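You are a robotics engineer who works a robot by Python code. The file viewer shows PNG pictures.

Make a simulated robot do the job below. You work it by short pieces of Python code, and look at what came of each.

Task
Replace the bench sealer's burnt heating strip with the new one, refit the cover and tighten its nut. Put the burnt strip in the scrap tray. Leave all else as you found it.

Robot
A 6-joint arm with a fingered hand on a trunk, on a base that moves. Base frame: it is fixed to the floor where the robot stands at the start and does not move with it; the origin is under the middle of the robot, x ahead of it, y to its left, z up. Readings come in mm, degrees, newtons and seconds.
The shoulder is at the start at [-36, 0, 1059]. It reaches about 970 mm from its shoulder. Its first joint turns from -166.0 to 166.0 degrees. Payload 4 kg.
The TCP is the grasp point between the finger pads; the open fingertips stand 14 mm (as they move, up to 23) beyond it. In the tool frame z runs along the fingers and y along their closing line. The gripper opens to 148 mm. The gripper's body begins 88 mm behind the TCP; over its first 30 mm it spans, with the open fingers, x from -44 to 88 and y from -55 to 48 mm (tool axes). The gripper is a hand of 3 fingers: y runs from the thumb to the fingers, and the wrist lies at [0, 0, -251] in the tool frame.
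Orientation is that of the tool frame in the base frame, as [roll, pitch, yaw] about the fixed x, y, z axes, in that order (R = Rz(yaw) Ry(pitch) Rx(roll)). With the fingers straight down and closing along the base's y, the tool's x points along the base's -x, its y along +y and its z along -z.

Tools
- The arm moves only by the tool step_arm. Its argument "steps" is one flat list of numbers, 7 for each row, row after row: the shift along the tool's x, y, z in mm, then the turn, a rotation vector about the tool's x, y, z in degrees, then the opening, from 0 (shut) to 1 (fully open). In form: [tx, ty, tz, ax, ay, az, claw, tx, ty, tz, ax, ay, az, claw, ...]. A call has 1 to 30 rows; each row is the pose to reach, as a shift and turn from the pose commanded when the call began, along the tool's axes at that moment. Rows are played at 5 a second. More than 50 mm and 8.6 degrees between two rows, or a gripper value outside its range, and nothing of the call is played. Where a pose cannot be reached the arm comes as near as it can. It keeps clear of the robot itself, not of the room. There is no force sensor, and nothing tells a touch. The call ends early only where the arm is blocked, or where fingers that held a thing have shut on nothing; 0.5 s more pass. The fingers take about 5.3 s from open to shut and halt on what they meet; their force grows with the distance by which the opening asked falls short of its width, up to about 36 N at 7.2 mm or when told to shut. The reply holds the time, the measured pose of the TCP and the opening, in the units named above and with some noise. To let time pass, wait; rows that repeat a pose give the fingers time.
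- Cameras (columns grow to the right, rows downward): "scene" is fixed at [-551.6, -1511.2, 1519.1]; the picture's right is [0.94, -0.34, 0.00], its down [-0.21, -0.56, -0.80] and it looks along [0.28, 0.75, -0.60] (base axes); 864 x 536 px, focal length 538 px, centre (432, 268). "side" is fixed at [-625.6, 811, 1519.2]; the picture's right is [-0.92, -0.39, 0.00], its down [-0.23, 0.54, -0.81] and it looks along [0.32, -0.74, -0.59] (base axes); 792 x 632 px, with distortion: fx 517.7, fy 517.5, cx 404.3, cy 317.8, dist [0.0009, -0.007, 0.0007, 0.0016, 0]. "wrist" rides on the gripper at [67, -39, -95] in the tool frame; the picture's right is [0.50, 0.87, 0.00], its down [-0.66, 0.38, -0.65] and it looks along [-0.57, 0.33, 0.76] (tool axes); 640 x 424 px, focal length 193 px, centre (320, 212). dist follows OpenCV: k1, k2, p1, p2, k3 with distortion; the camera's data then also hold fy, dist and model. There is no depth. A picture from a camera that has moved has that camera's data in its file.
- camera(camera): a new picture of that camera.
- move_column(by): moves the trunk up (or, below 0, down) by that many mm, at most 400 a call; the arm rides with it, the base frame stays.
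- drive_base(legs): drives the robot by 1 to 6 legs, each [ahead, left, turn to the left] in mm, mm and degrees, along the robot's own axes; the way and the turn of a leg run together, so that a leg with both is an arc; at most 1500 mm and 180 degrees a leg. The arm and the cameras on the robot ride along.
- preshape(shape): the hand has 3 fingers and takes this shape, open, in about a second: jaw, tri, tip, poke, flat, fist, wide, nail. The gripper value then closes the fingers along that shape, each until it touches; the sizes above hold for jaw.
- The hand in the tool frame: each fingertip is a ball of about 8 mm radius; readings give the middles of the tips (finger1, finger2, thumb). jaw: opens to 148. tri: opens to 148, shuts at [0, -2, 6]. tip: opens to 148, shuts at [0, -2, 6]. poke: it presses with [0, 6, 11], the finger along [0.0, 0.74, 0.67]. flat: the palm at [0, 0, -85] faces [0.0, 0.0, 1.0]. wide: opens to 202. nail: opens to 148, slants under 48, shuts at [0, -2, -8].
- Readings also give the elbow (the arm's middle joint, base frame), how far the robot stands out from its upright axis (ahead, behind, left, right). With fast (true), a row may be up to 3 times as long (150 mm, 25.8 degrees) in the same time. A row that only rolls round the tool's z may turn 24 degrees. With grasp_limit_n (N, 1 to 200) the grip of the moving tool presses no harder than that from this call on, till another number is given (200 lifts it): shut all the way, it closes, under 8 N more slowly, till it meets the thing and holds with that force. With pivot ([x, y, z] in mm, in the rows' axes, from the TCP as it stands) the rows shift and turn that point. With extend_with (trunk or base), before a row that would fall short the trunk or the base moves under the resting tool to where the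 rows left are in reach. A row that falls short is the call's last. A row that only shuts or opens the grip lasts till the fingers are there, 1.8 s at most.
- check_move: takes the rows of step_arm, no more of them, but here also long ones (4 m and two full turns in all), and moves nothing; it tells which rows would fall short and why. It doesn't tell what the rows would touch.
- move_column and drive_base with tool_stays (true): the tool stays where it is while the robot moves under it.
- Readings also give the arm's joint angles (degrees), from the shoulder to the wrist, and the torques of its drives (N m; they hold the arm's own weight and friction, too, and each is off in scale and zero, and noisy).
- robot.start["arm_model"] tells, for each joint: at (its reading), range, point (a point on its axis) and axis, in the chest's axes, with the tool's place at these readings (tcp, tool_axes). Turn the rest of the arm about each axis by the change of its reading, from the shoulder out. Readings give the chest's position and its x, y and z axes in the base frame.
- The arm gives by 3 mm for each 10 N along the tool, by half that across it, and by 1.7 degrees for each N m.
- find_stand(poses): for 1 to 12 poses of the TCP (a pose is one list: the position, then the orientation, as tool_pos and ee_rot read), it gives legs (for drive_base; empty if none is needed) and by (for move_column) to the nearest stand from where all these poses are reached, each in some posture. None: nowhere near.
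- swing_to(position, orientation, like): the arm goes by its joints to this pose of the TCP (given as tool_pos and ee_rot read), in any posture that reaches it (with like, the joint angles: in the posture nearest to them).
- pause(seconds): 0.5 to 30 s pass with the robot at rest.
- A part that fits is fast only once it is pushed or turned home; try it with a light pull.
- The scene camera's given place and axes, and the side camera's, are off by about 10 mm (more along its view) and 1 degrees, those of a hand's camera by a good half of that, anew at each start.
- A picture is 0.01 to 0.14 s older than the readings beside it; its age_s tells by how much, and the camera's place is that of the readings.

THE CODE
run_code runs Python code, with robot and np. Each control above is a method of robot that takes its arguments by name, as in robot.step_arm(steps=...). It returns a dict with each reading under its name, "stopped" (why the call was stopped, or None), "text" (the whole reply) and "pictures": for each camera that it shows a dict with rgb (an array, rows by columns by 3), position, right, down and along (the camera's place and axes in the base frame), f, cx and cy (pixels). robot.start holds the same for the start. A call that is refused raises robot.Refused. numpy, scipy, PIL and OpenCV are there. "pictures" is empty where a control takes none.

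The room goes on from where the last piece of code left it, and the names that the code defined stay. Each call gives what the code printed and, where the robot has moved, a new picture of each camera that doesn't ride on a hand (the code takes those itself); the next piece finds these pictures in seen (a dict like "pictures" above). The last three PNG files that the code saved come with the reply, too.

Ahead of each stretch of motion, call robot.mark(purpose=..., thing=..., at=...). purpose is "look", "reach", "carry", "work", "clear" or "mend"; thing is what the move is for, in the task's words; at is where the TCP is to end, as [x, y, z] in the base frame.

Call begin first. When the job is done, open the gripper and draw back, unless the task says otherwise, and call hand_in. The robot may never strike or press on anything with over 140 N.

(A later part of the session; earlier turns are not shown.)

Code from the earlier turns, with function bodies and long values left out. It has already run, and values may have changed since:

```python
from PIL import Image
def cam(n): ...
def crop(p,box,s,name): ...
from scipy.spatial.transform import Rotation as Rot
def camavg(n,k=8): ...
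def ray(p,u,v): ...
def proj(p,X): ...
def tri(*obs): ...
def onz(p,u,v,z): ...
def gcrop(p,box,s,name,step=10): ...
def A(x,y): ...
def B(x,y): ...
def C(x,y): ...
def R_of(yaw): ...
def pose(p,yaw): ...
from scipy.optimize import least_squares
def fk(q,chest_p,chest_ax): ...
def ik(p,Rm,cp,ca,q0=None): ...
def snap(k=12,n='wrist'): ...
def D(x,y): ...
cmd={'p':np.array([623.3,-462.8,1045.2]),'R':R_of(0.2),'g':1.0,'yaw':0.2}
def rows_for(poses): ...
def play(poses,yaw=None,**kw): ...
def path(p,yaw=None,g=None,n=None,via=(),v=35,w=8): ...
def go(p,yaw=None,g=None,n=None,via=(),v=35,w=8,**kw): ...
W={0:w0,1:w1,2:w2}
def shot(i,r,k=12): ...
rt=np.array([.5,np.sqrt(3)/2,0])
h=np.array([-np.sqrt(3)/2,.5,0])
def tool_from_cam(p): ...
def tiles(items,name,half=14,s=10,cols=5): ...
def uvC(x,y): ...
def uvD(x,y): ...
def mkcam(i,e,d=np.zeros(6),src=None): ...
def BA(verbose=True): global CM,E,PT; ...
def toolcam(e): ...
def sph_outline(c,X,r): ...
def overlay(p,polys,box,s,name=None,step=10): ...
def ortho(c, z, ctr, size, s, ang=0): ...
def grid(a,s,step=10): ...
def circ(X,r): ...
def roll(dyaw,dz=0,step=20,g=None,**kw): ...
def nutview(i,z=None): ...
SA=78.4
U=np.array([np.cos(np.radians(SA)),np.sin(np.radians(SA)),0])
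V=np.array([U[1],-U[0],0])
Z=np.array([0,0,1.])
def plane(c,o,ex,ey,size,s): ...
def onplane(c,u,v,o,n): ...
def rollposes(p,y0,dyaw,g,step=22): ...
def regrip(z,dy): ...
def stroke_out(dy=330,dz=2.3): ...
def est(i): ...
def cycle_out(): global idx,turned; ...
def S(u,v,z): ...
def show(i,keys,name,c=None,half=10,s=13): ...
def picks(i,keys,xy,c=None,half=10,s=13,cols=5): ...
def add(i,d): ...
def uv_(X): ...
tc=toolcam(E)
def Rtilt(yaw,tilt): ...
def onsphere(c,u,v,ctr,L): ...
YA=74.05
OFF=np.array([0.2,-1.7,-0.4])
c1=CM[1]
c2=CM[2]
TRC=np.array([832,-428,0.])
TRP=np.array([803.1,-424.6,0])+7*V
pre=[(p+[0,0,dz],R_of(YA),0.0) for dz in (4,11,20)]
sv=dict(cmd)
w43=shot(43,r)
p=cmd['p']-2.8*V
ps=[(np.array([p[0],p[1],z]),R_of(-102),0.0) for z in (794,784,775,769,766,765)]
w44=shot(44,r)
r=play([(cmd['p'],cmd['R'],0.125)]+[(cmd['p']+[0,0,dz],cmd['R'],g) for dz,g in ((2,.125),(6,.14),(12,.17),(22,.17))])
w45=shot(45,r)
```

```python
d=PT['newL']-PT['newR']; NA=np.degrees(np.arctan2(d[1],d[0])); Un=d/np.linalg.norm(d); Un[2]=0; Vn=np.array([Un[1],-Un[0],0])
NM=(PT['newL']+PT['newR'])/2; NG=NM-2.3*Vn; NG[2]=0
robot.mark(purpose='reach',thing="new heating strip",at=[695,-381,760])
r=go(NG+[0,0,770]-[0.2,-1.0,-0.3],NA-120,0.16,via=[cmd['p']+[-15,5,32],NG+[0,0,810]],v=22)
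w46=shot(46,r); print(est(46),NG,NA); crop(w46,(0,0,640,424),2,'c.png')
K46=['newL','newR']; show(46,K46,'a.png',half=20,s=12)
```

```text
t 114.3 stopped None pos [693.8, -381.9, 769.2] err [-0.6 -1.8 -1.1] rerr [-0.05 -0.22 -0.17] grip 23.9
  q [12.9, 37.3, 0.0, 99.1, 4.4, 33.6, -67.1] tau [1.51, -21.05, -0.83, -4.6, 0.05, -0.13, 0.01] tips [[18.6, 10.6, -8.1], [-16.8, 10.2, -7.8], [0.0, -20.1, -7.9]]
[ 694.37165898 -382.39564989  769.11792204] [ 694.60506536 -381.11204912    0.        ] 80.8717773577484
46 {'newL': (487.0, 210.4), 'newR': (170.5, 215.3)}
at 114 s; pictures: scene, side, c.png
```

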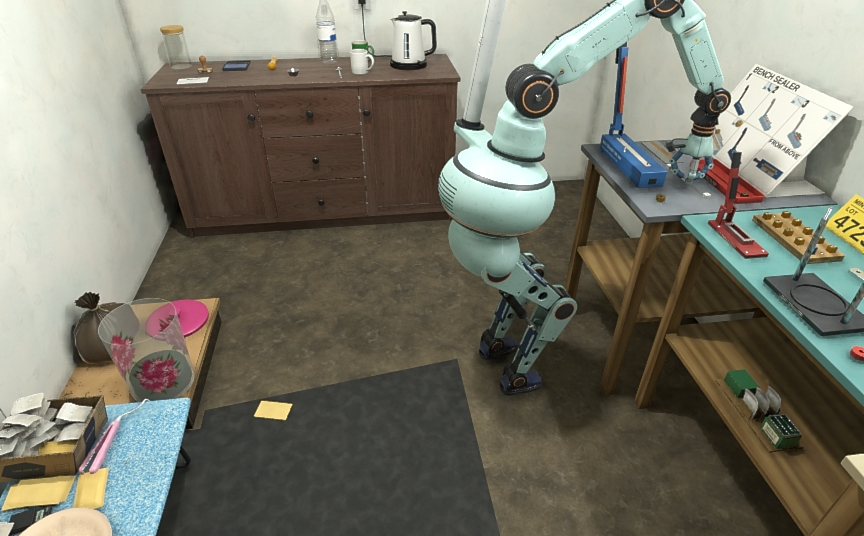

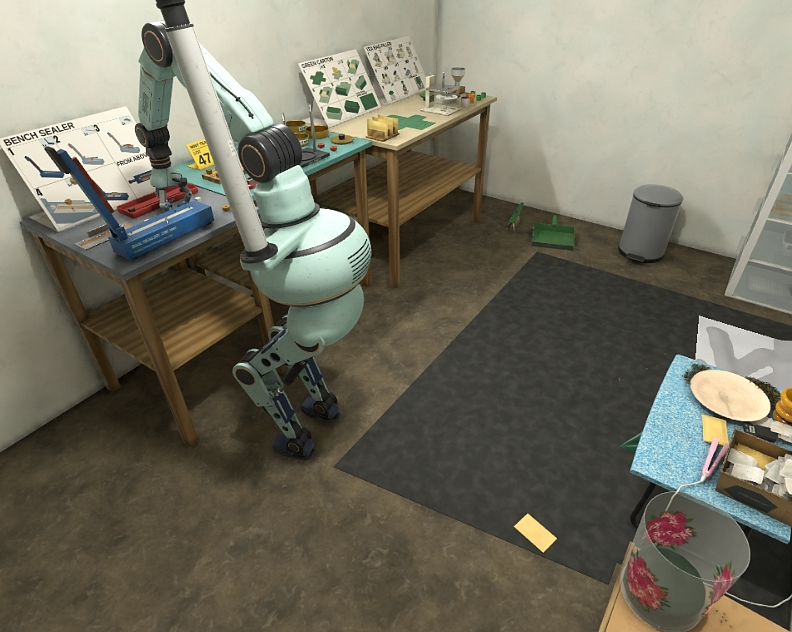

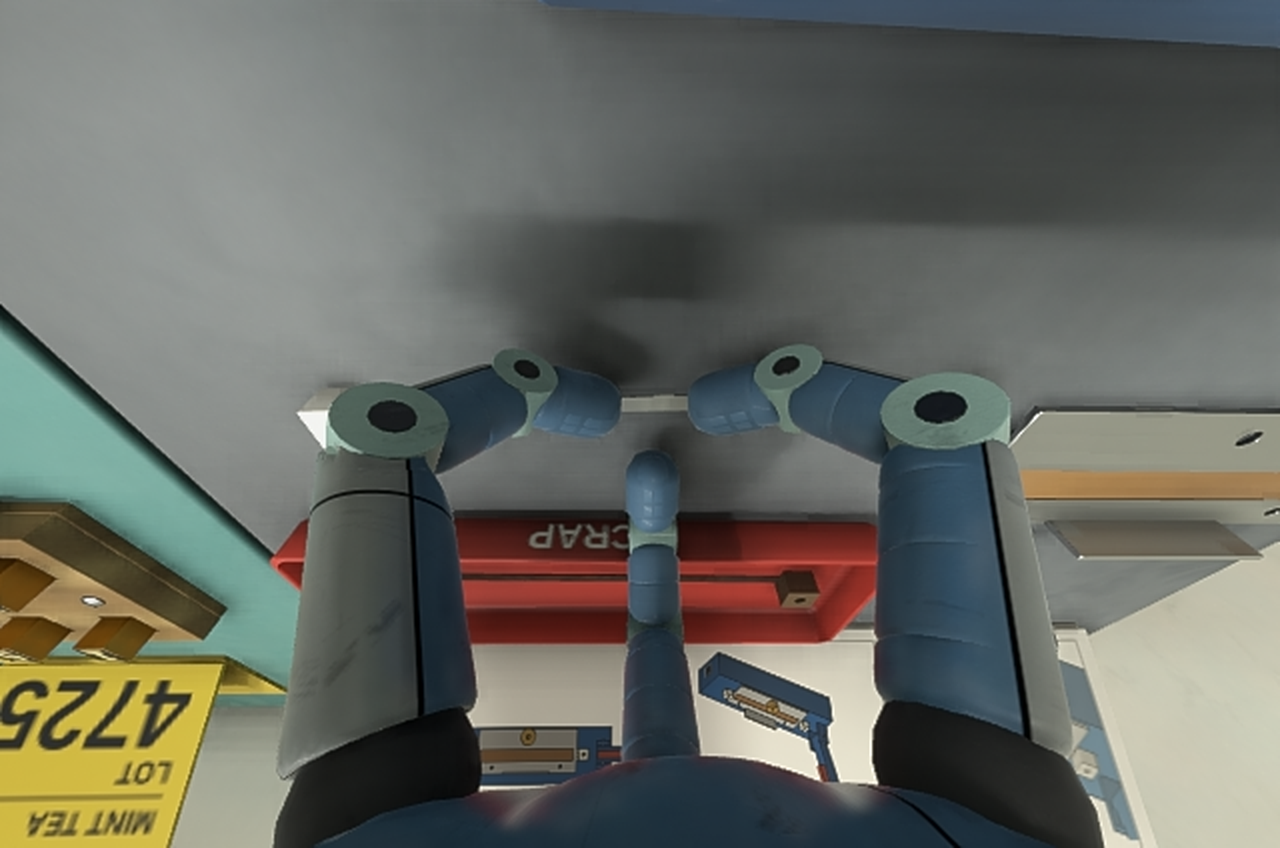

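```python
c=mkcam(46,E)
rib=[NM+a*Un+b*Vn-[0,0,10.7] for a,b in ((-90,3),(90,3),(90,-3),(-90,-3),(-90,3))]
def lugbox(X,Ux,Vx): return [X+8*a*Ux+8*b*Vx for a,b in [(1,1),(1,-1),(-1,-1),(-1,1),(1,1)]]
overlay(w46,[proj(c,rib),proj(c,lugbox(PT['newR'],Un,Vn))],(140,170,380,250),5.5,'a.png')
show(44,['newR'],'b.png',half=12,s=10); show(45,['newR'],'c.png',half=12,s=10)
print(c['tp'],(NM-c['tp'])@Un,(NM-c['tp'])@Vn)
```

```text
44 {'newR': (117.1, 234.0)}
45 {'newR': (136.7, 212.6)}
[ 694.41178312 -383.30916098  768.64409322] 2.199950260460481 2.1422748305805803
at 114 s; pictures: a.png, b.png, c.png
```

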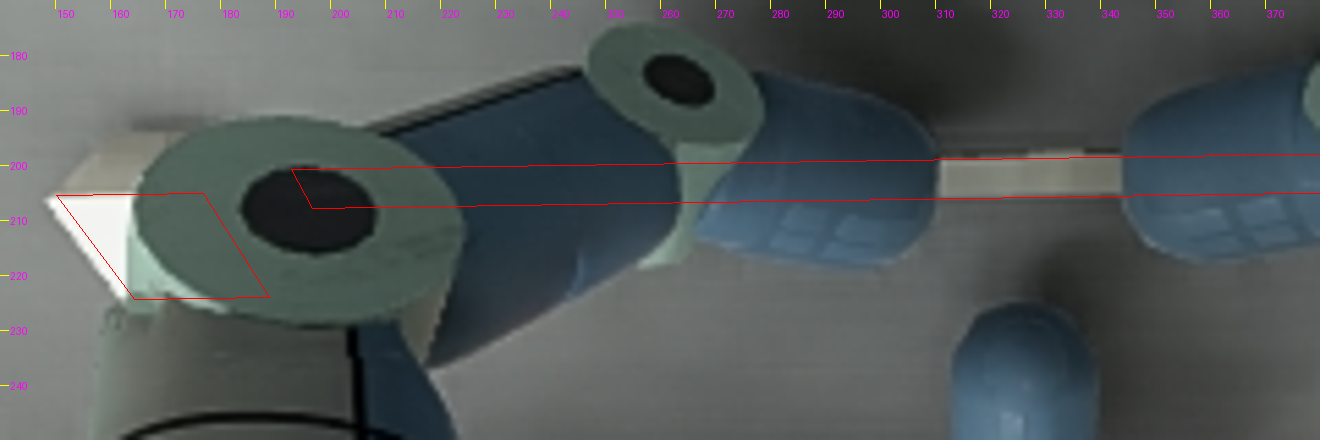

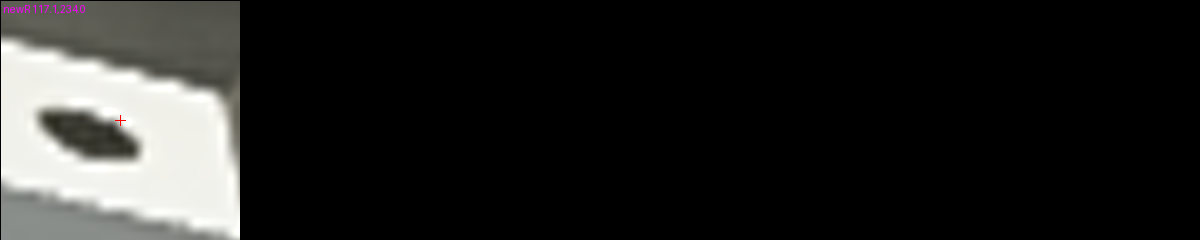

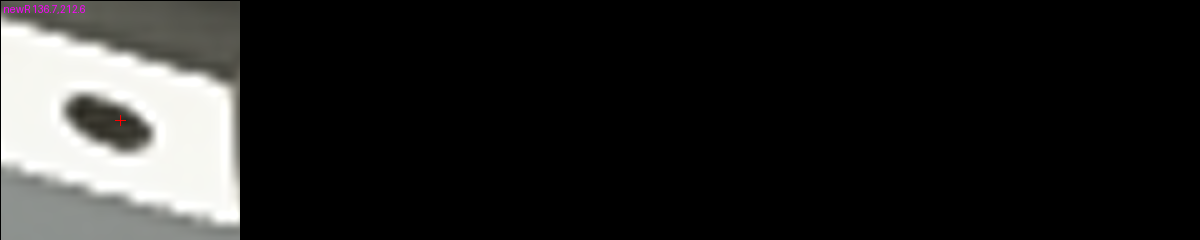

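```python
p=cmd['p']+0.3*Un
r=play([(np.array([p[0],p[1],z]),cmd['R'],.16) for z in (765,761.5,760,759.2)])
w47=shot(47,r); print(est(47),est(47)-cmd['p'])
c=mkcam(47,E)
overlay(w47,[proj(c,rib),proj(c,lugbox(PT['newR'],Un,Vn))],(130,170,380,250),5.5,'a.png')
```

```text
t 115.3 stopped None pos [695.7, -380.4, 759.5] err [ 1.2 -0.6  0.3] rerr [ 0.23 -0.19 -0.27] grip 24.1
  q [12.7, 38.5, 0.0, 98.9, 4.4, 32.6, -66.7] tau [0.88, -20.37, -0.85, -3.93, 0.09, 0.01, 0.02] tips [[18.6, 10.6, -8.1], [-16.8, 10.2, -7.8], [0.0, -20.1, -7.9]]
[ 695.47731896 -380.47955402  759.48726654] [ 1.02466027 -0.66370563  0.28726654]
at 115 s; pictures: scene, side, a.png
```

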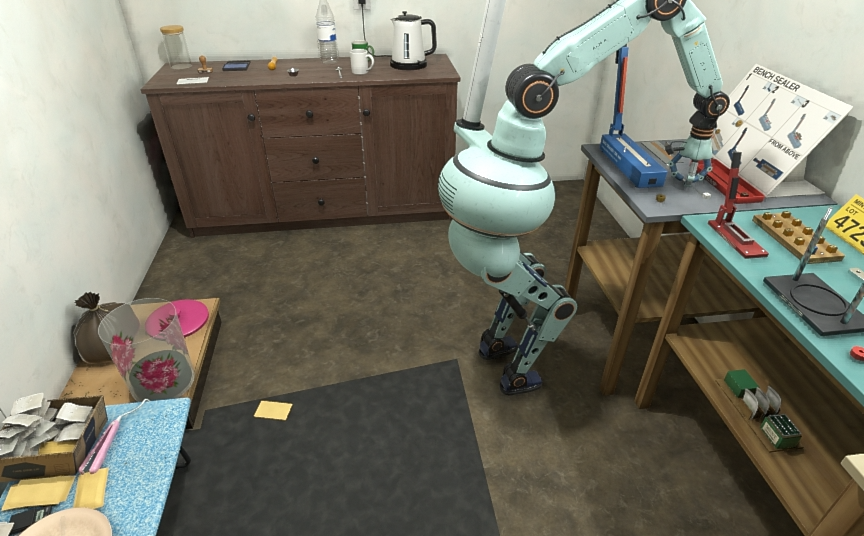

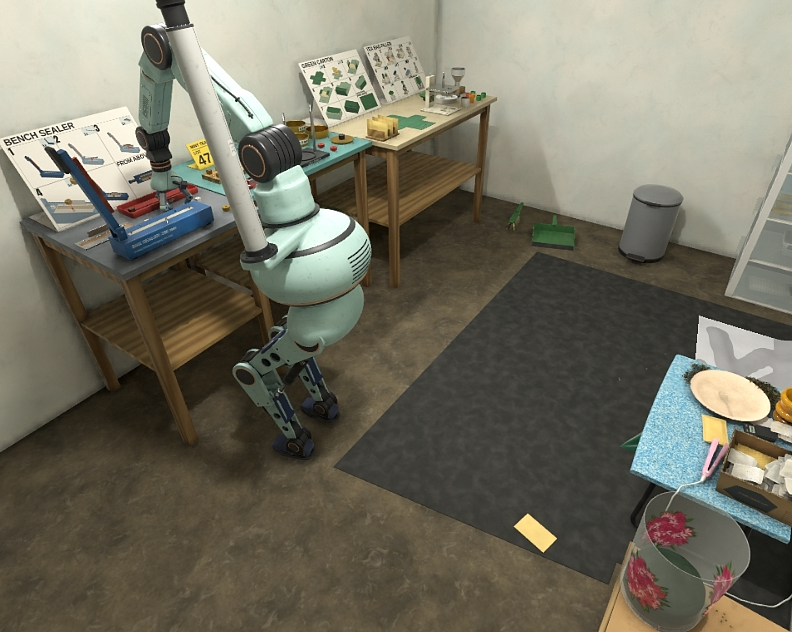

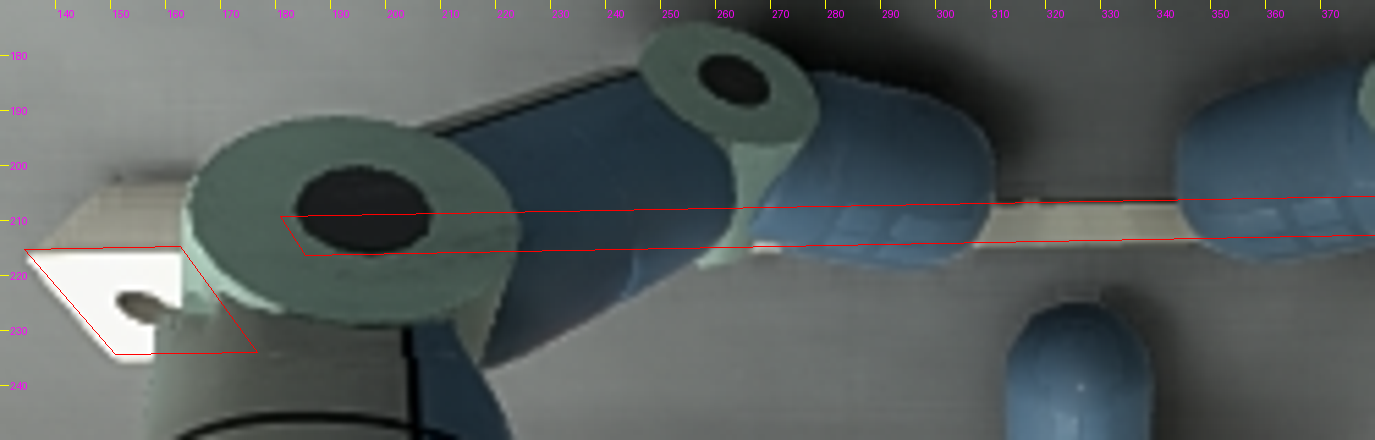

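```python
p=cmd['p']-[0,0,0.6]
r=play([(p,cmd['R'],.16),(p,cmd['R'],0.0)],grasp_limit_n=5)
w48=shot(48,r); print(est(48),est(48)-cmd['p'])
gcrop(w48,(125,170,535,270),3.4,'a.png',20)
robot.mark(purpose='carry',thing="new heating strip",at=[590,-234,817])
r=play([(p+[0,0,dz],cmd['R'],0.0) for dz in (2,5,9)])
w49=shot(49,r); print(est(49),est(49)-cmd['p'])
gcrop(w49,(125,170,535,270),3.4,'b.png',20)
tiles([(f'{i}',W[i],*uv) for i in (48,49) for uv in ((156,222),(326,212),(500,218))],'c.png',half=27,s=8,cols=3)
```

```text
t 117.1 stopped None pos [693.6, -380.6, 758.9] err [-0.9 -0.8  0.3] rerr [ 0.17 -0.27 -0.27] grip 6.6
  q [12.7, 38.5, 0.0, 99.0, 4.4, 32.5, -66.7] tau [1.38, -19.13, -0.86, -3.49, -0.01, 0.06, 0.01] tips [[6.8, 2.2, -8.8], [-10.4, 4.7, -8.4], [0.8, -11.0, -8.8]]
[ 694.27942091 -380.40444912  759.30685818] [-0.17323778 -0.58860073  0.70685818]
t 118.1 stopped None pos [695.1, -379.5, 766.6] err [ 0.6  0.3 -1. ] rerr [ 0.15 -0.13 -0.27] grip 4.9
  q [12.7, 37.6, 0.0, 99.1, 4.3, 33.3, -66.6] tau [1.34, -21.34, -0.85, -4.42, 0.07, -0.1, -0.01] tips [[6.8, 2.2, -8.8], [-10.3, 5.0, -8.1], [0.2, -9.8, -8.7]]
[ 695.15287109 -380.28553186  766.57411831] [ 0.7002124  -0.46968348 -1.02588169]
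at 118 s; pictures: scene, side, a.png, b.png, c.png
```

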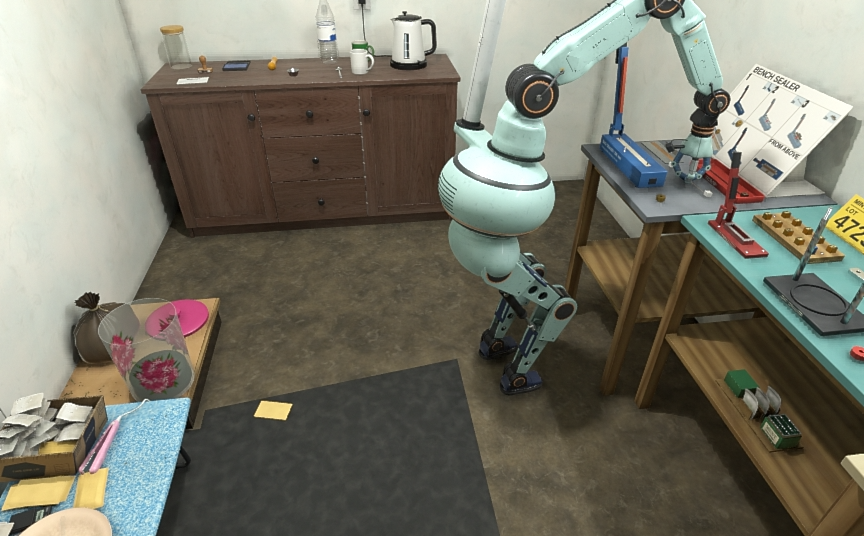

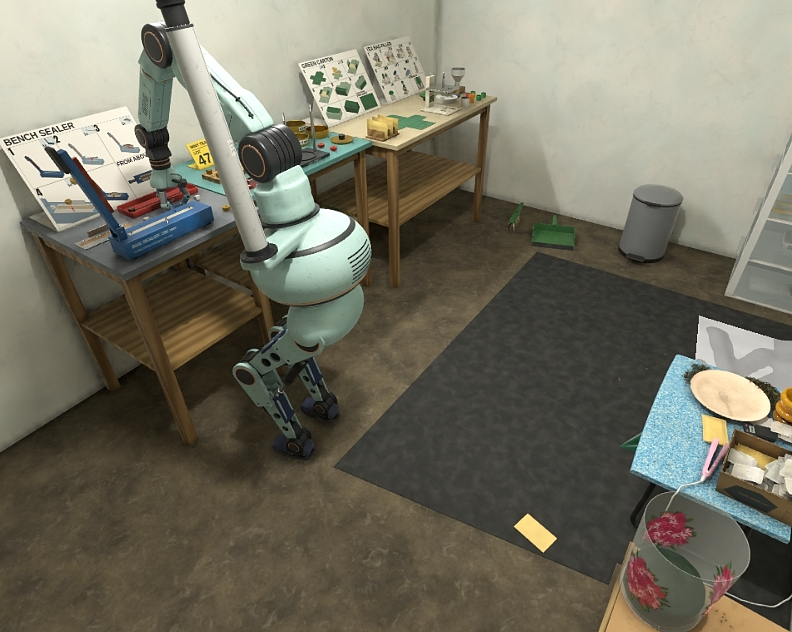

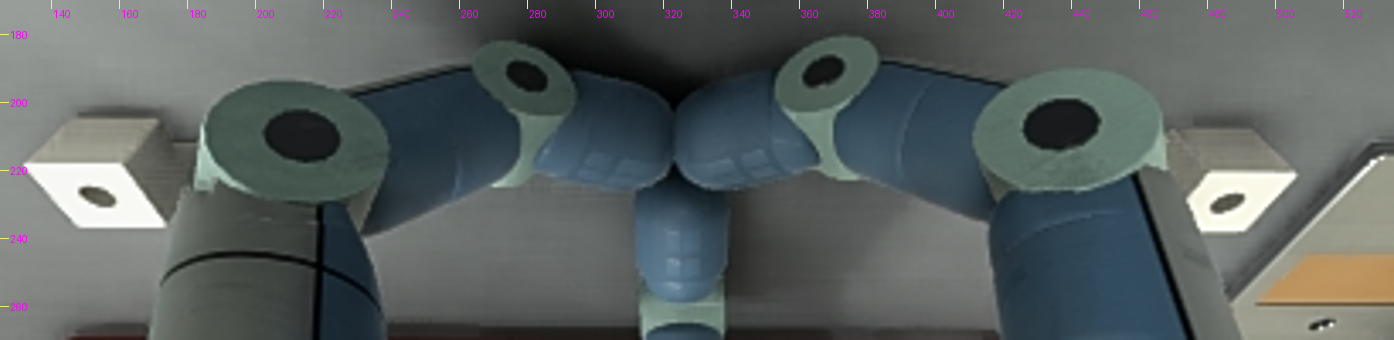

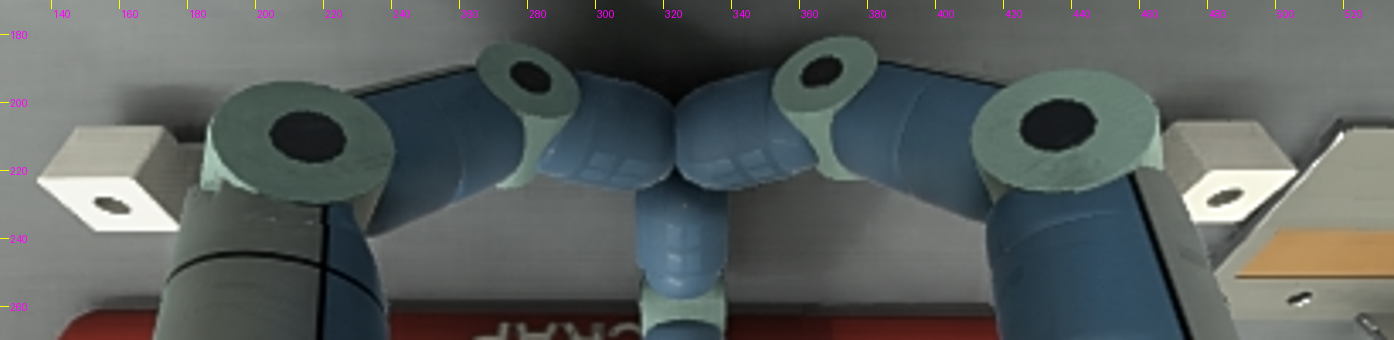

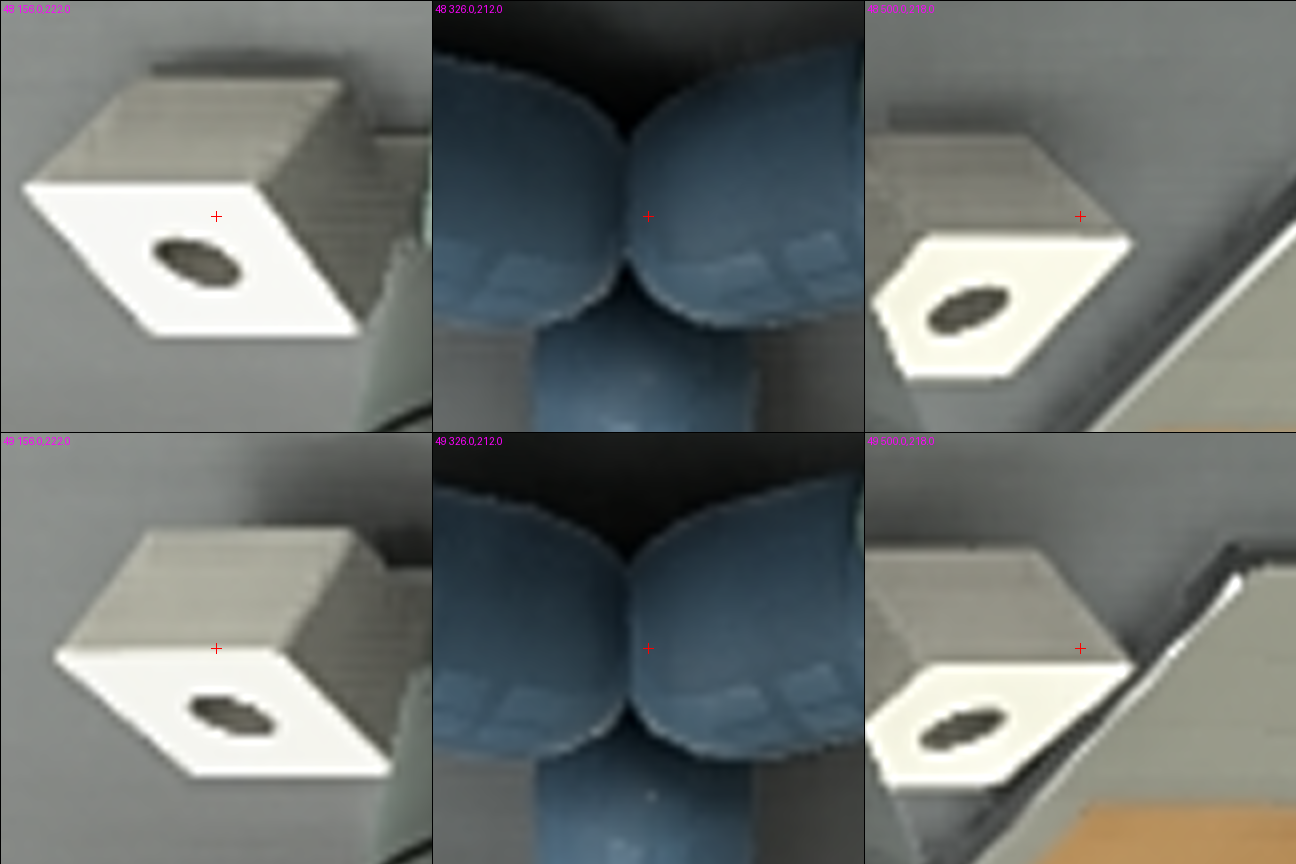

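```python
from scipy.ndimage import map_coordinates,gaussian_filter1d
LH=11.3; HL=100.15
def seg(a,b,n=8,lo=.15,hi=.85):
    a=np.array(a,float);b=np.array(b,float); d=(b-a)/np.linalg.norm(b-a)
    return [(a+(b-a)*t_,d) for t_ in np.linspace(lo,hi,n)]
def ring(c0,r_,n=16):
    return [(np.array(c0)+r_*np.array([np.cos(a),np.sin(a),0]),np.array([-np.sin(a),np.cos(a),0])) for a in np.linspace(0,2*np.pi,n,endpoint=False)]
# strip frame: x along (+ = left lug), y toward the robot, z up, origin under the middle
def strip_edges():
    e=[]
    for s in (-1,1):
        xo,xi=s*(HL+8),s*(HL-8)
        e+=seg((xo,8,LH),(xi,8,LH))+seg((xo,-8,LH),(xi,-8,LH),hi=.85 if s<0 else .45)+seg((xo,8,LH),(xo,-8,LH))
        if s<0: e+=seg((xi,8,LH),(xi,-8,LH))
        else: e+=seg((xi,8,LH),(xi,-8,LH),4,.15,.35)
        e+=seg((xo,8,0),(xi,8,0),hi=.85 if s<0 else .7)+seg((s*(HL+7.7),7.7,0),(s*(HL+7.7),7.7,LH),6)
        e+=ring((s*HL,0,LH),2.8)
    return e
def edgefit(c,img,edges,R0,t0,rng=(3,2,1.5),dof=None,prior=None):
    P=np.array([a for a,b in edges]);T=np.array([b for a,b in edges]);R=R0;t_=np.array(t0,float)
    for rg in rng:
        uv=proj(c,R.apply(P)+t_); d=proj(c,R.apply(P+.1*T)+t_)-uv; d/=np.linalg.norm(d,axis=1)[:,None]; nn=np.stack([-d[:,1],d[:,0]],1)
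        ss=np.arange(-rg-1,rg+1.01,.1); q=uv[:,None]+ss[None,:,None]*nn[:,None]-.5
        pr=np.stack([map_coordinates(img[...,k],[q[...,1],q[...,0]],order=3,mode='nearest') for k in range(3)],-1)
        g=np.linalg.norm(gaussian_filter1d(pr,4,axis=1,order=1),axis=-1)*10; g[:,np.abs(ss)>rg]=0
        j=g.argmax(1); off=ss[j]; wt=np.clip(g.max(1)/25,0,1)*(np.abs(off)<rg-.05); m=uv+off[:,None]*nn
        def f(x):
            Rx=Rot.from_rotvec(np.radians(x[3:]))*R
            res=wt*np.sum((proj(c,Rx.apply(P)+t_+x[:3])-m)*nn,1)
            return res if prior is None else np.r_[res,prior(Rx,t_+x[:3])]
        s=least_squares(f,np.zeros(6),loss='soft_l1',f_scale=.4)
        R=Rot.from_rotvec(np.radians(s.x[3:]))*R; t_=t_+s.x[:3]
    return R,t_,float(np.sqrt(np.mean(s.fun**2)))
def T8(x,y,cx,cy,u,v): return (u+(x-cx)/8,v+(y-cy)/8)
pts=[((-HL-8,8,LH),T8(50,653,216,648,156,222)),((-HL+8,8,LH),T8(277,649,216,648,156,222)),((-HL-8,-8,LH),T8(190,777,216,648,156,222)),((-HL-8,8,0),T8(145,532,216,648,156,222)),((-HL+8,8,0),T8(353,527,216,648,156,222)),((-HL,0,LH),T8(232,715,216,648,156,222)),
((HL+8,8,LH),T8(1140,663,1080,648,500,218)),((HL-8,8,LH),T8(925,663,1080,648,500,218)),((HL+8,-8,LH),T8(1000,786,1080,648,500,218)),((HL+8,8,0),T8(1040,548,1080,648,500,218)),((HL,0,LH),T8(962,729,1080,648,500,218))]
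RS0=Rot.from_matrix(np.stack([rt,-h,[0,0,-1]],1))
s=least_squares(lambda x:np.concatenate([proj(tc,(RS0*Rot.from_rotvec(np.radians(x[3:]))).apply(P)+x[:3])-uv for P,uv in pts]),np.zeros(6))
print(s.x.round(2),np.abs(s.fun).max())
RS,TS=RS0*Rot.from_rotvec(np.radians(s.x[3:])),s.x[:3]
def stripfit(i,name=None,R0=None,t0=None):
    R,t_,rms=edgefit(tc,W[i]['img'],strip_edges(),RS if R0 is None else R0,TS if t0 is None else t0)
    print(i,'rot',(RS0.inv()*R).as_rotvec(degrees=True).round(2),'t',RS0.inv().apply(t_).round(2),'rms',round(rms,2))
    if name:
        ps=[]
        for s in (-1,1):
            for z in (0,LH): ps.append([(s*HL+8*a,8*b,z) for a,b in [(1,1),(1,-1),(-1,-1),(-1,1),(1,1)]])
            ps.append(circ((s*HL,0,LH),2.8))
        ps=[proj(tc,R.apply(q)+t_) for q in ps]
        Image.fromarray(np.hstack([np.array(overlay(W[i],ps,b,10)) for b in ((130,180,195,250),(450,180,515,250))])).save(name)
    return R,t_
RS,TS=stripfit(49,'a.png')
_=stripfit(48,'b.png',RS0*Rot.from_rotvec(np.radians([0,0,-1.5])),RS0.apply([-2,-5,1]))
```

```text
[-5.71  1.29 -1.19  7.05  0.16 -0.7 ] 0.7137714971622984
49 rot [ 8.26  0.35 -0.93] t [-1.23 -5.33  1.29] rms 0.22
48 rot [ 1.52  0.32 -1.9 ] t [-1.43 -5.26  2.21] rms 0.21
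at 118 s; pictures: a.png, b.png
```

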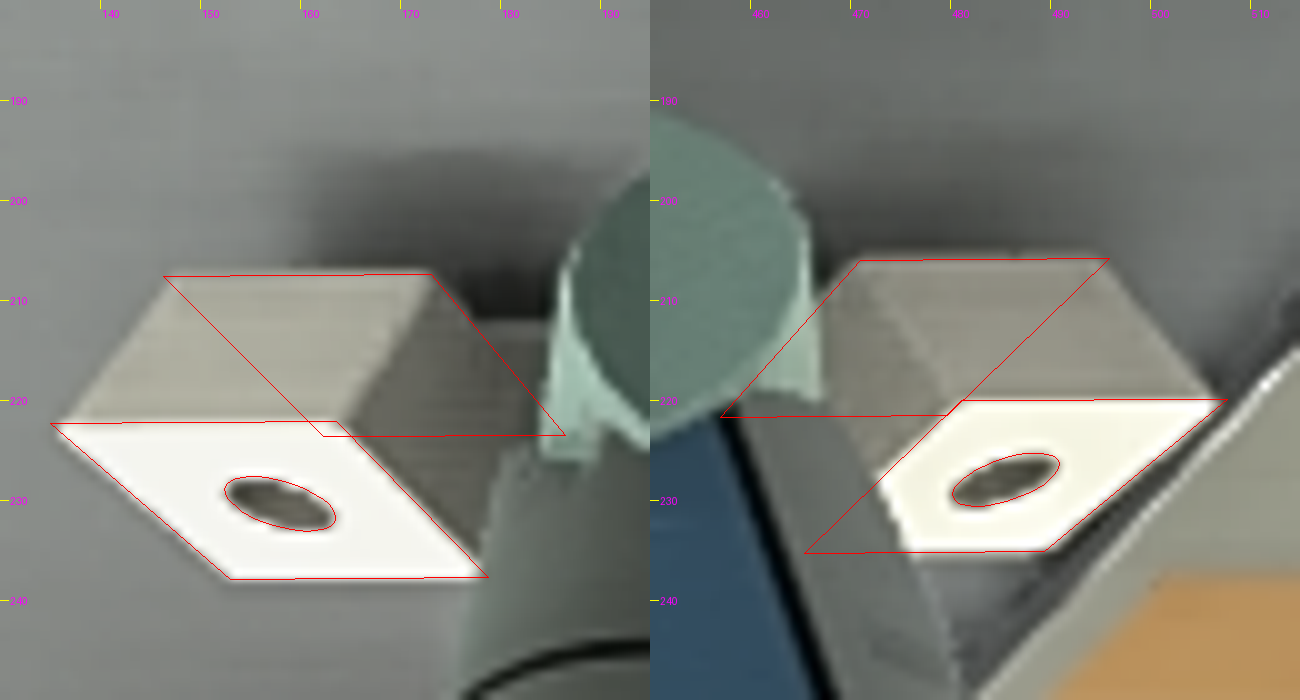

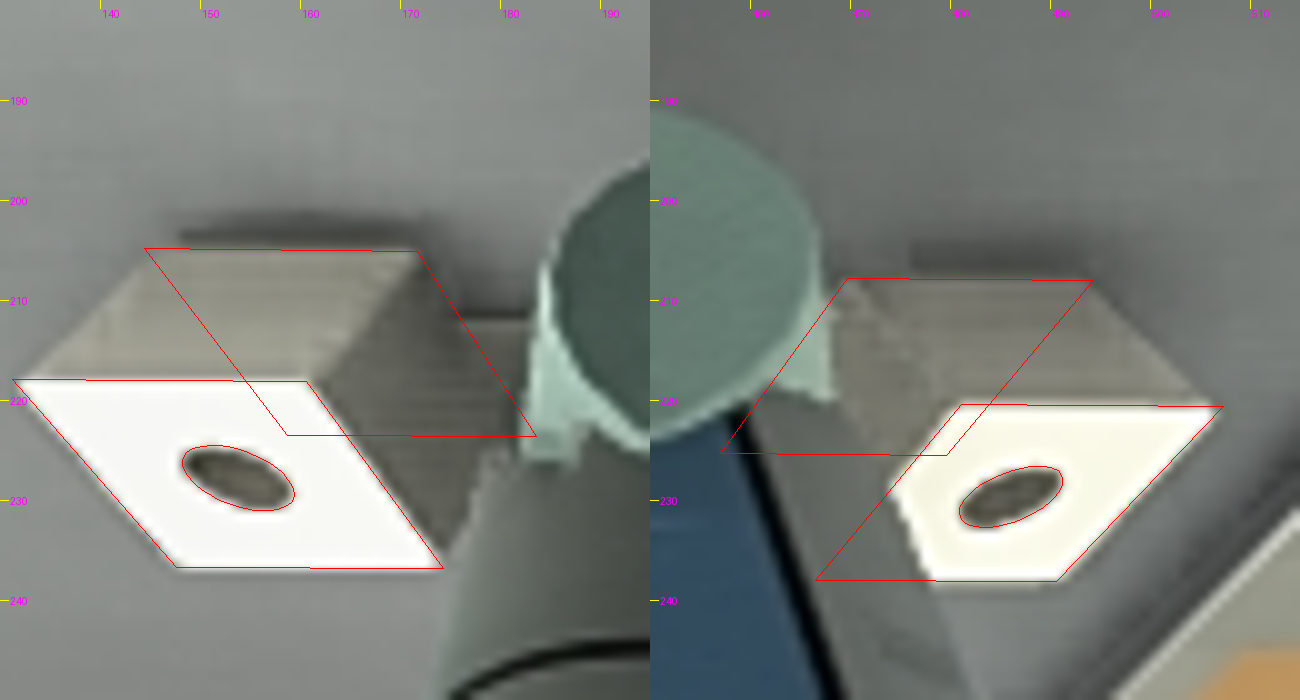

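```python
LH=11.9
RS,TS=stripfit(49); _=stripfit(48,None,RS0*Rot.from_rotvec(np.radians([0,0,-1.5])),RS0.apply([-2,-5,1]))
HOV=S(1.4,22.4,850)-[0.2,-0.8,-0.4]
p=cmd['p'].copy()
pre=[(p+[0,0,dz],cmd['R'],0.0) for dz in (6,16)]
sv=dict(cmd); cmd['p']=pre[-1][0]
ps=pre+path(HOV,SA-120+1.1,via=[np.array([p[0],p[1],868]),HOV+[12,-16,16]],v=24)
cmd.update(sv)
print(np.array([uv_(q[0]) for q in ps]))
r=play(ps,yaw=SA-120+1.1)
w50=shot(50,r); print(uv_(est(50))); crop(w50,(0,0,640,424),2,'c.png')
RS,TS=stripfit(50,'a.png')
K50=['stud','spinL','spinR','cpinR','cpinL']; show(50,K50,'b.png')
```

```text
49 rot [ 8.11  0.33 -0.92] t [-1.27 -5.37  0.7 ] rms 0.2
48 rot [ 1.15  0.32 -1.89] t [-1.46 -5.38  1.63] rms 0.25
[[-121.3  157.3  773.6]
 [-121.3  157.3  783.6]
 [-121.3  157.3  806.3]
 [-121.3  157.3  829.1]
 [-115.2  150.6  849.3]
 [-102.1  136.3  860.7]
 [ -87.1  120.   865.7]
 [ -71.8  103.3  867.3]
 [ -56.5   86.5  867. ]
 [ -41.1   69.7  866.3]
 [ -25.8   53.   865. ]
 [ -10.6   36.3  861.9]
 [   2.1   22.   850.4]]
t 121.1 stopped None pos [585.7, -233.6, 849.9] err [-1.1 -1.9 -0.5] rerr [-0.13 -0.15  0.3 ] grip 3.7
  q [-4.8, 15.8, 0.0, 123.7, -1.8, 30.3, -43.2] tau [1.04, -15.15, -0.76, -4.24, 0.13, 0.03, 0.01] tips [[6.9, 2.8, -8.2], [-8.9, 6.1, -8.1], [0.2, -9.8, -8.7]]
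[2.000e-01 2.250e+01 8.502e+02]
50 rot [14.01 -1.65  2.08] t [-3.99 -4.03  0.65] rms 0.61
50 {'stud': (326.8, 161.2), 'spinL': (455.4, 190.6), 'spinR': (190.1, 188.6), 'cpinR': (250.0, 204.9), 'cpinL': (396.8, 205.8)}
at 121 s; pictures: scene, side, c.png, a.png, b.png
```

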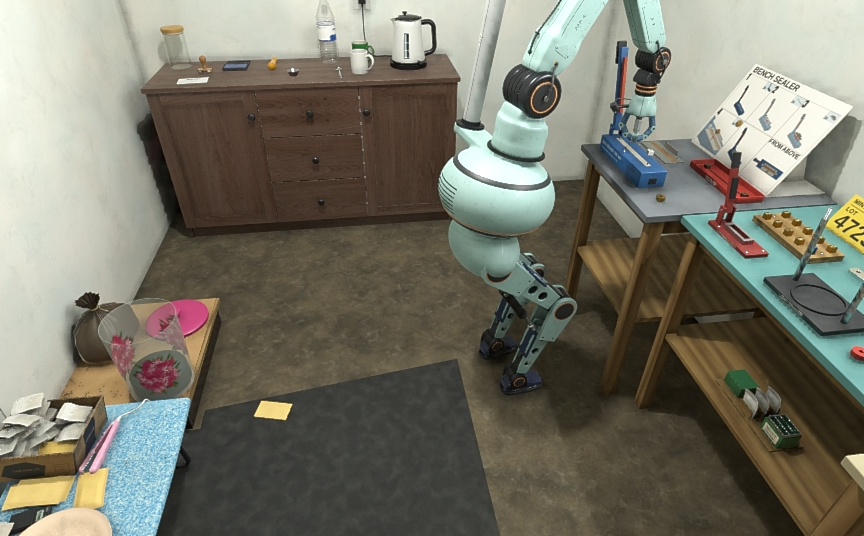

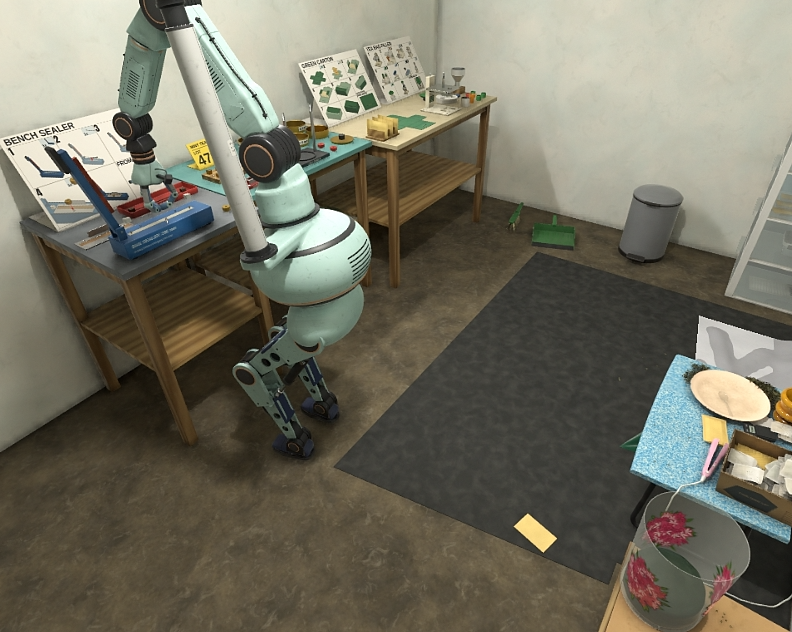

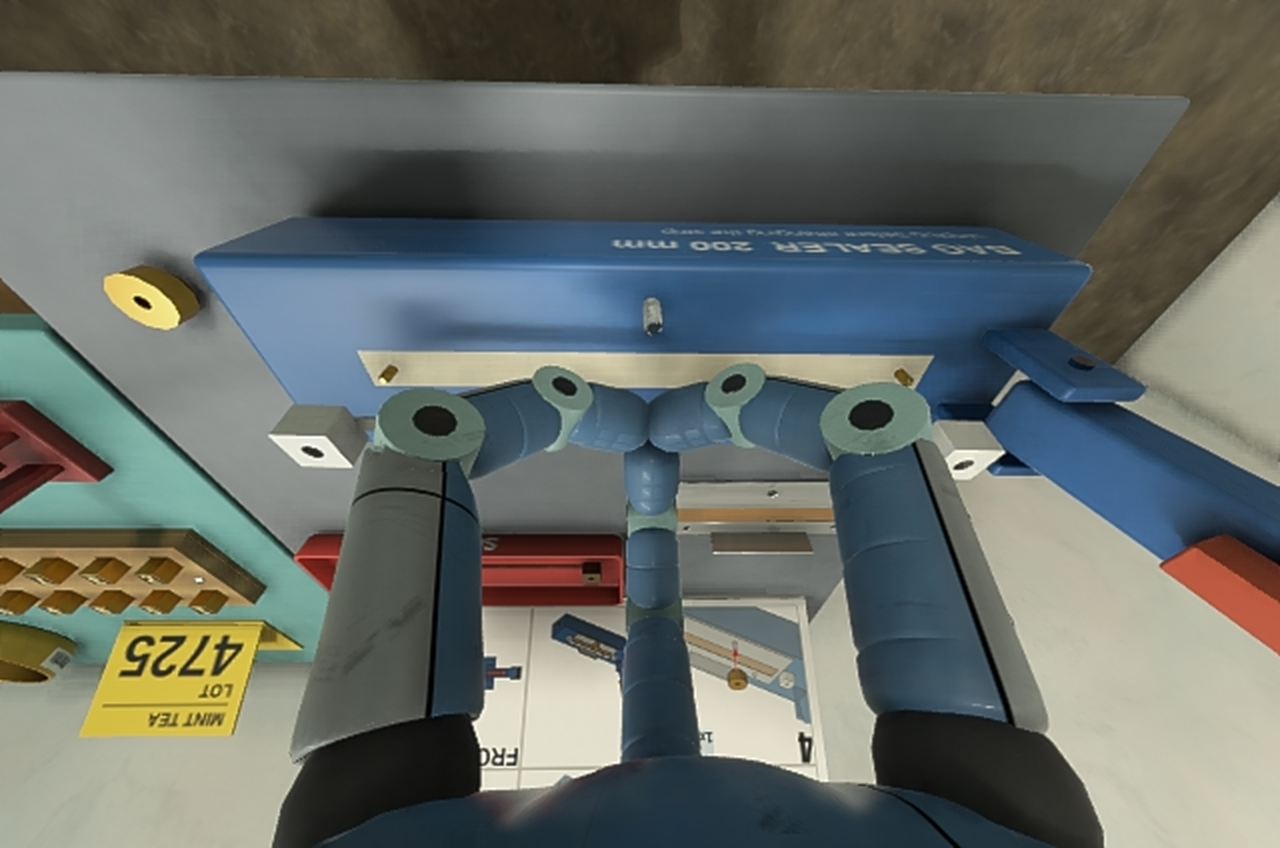

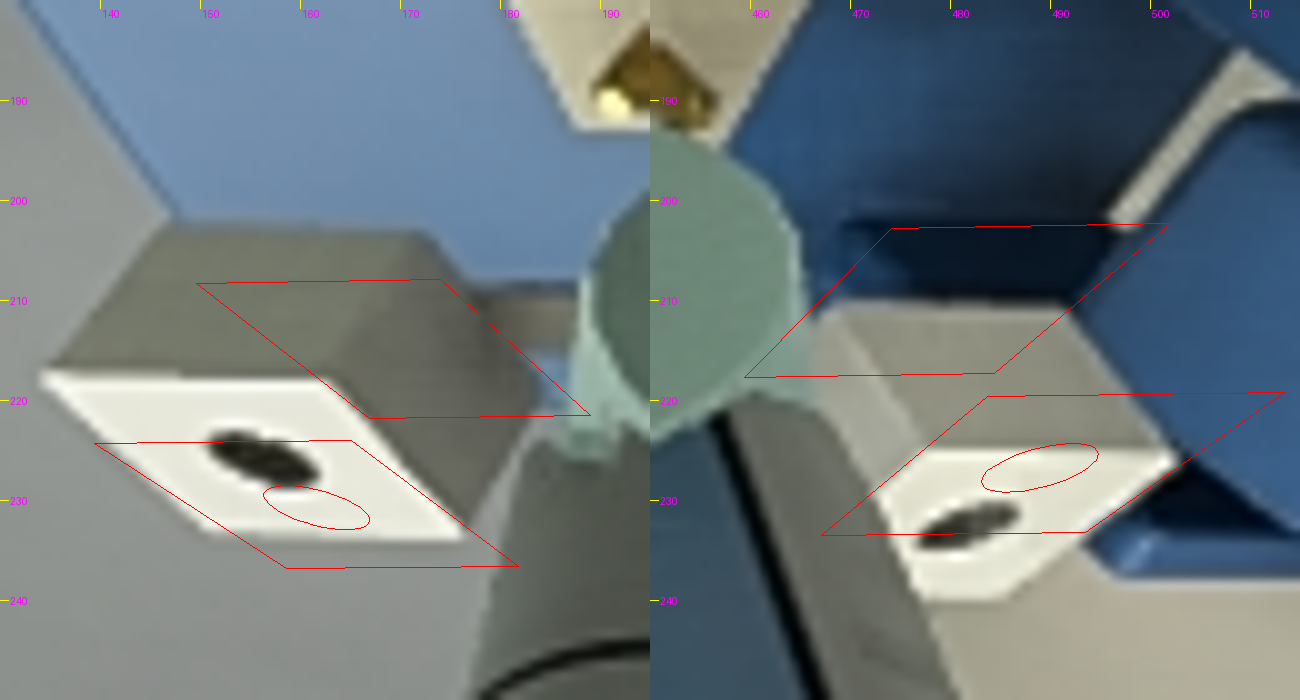

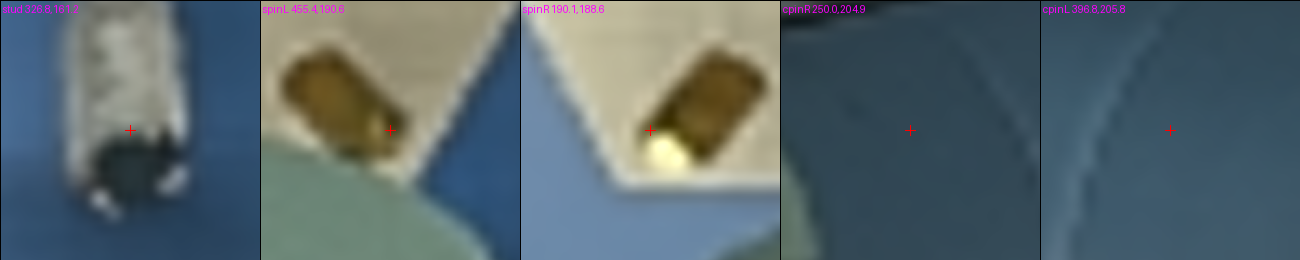

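```python
def holeblob(i,u,v,hw=9,hh=6):
    g=W[i]['img'].mean(-1); from scipy.ndimage import label,binary_fill_holes
    u0,v0=int(u)-25,int(v)-22; sub=g[v0:v0+44,u0:u0+50]
    br=sub>0.86*np.percentile(sub,97); hole=binary_fill_holes(br)&~br
    lb,n=label(hole); k=1+np.argmax([(lb==j).sum() for j in range(1,n+1)]); yy,xx=np.nonzero(lb==k)
    return np.array([u0+xx.mean()+.5,v0+yy.mean()+.5])
def stripfit2(i,name=None,roll=8):
    hs=[holeblob(i,157,227),holeblob(i,484,230)]
    def f(x):
        R=RS0*Rot.from_rotvec(np.radians(x[3:])); t_=RS0.apply(x[:3])
        return np.r_[proj(tc,R.apply((-HL,0,LH))+t_)-hs[0],proj(tc,R.apply((HL,0,LH))+t_)-hs[1],(x[3]-roll),(x[0]+1.3)*.5]
    s=least_squares(f,np.array([-1.3,-5.3,.7,roll,0,0]))
    return stripfit(i,name,RS0*Rot.from_rotvec(np.radians(s.x[3:])),RS0.apply(s.x[:3]))
RS,TS=stripfit2(50,'a.png')
# sealer frame: x along U, y toward the robot, z up, origin on the bed between the pins
RB=Rot.from_matrix(np.stack([U,-V,Z],1)); TB=S(0.2,27.7,816.5)
def sealer_in_tool(i):
    p,R=tool_from_cam(W[i]); return R.inv()*RB,R.inv().apply(TB-p)
def bedpolys():
    ps=[[(-110,8,0),(110,8,0),(110,-8,0),(-110,-8,0),(-110,8,0)]]
    for x,y,r_,hh in ((-HL,0,2,7.5),(HL,0,2,7.5),(0,27.4,3,16.5),(-60.2,-16.9,2.2,5.5),(60.2,-16.9,2.2,5.5)):
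        ps+=[circ((x,y,0),r_),circ((x,y,hh),r_*.6)]
    return ps
R,t_=sealer_in_tool(50)
ps=[proj(tc,R.apply(q)+t_) for q in bedpolys()]
Image.fromarray(np.hstack([np.array(overlay(W[50],ps,b,10)) for b in ((170,145,220,200),(305,145,345,200),(425,145,475,200))])).save('b.png')
R,t_=sealer_in_tool(42)
ps=[proj(tc,R.apply(q)+t_) for q in bedpolys()]
Image.fromarray(np.hstack([np.array(overlay(W[42],ps,b,9)) for b in ((265,235,315,295),(345,190,395,250),(345,70,405,130))])).save('c.png')
```

```text
50 rot [ 8.71 -0.23 -2.71] t [-1.46 -5.81  0.34] rms 0.22
at 121 s; pictures: a.png, b.png, c.png
```

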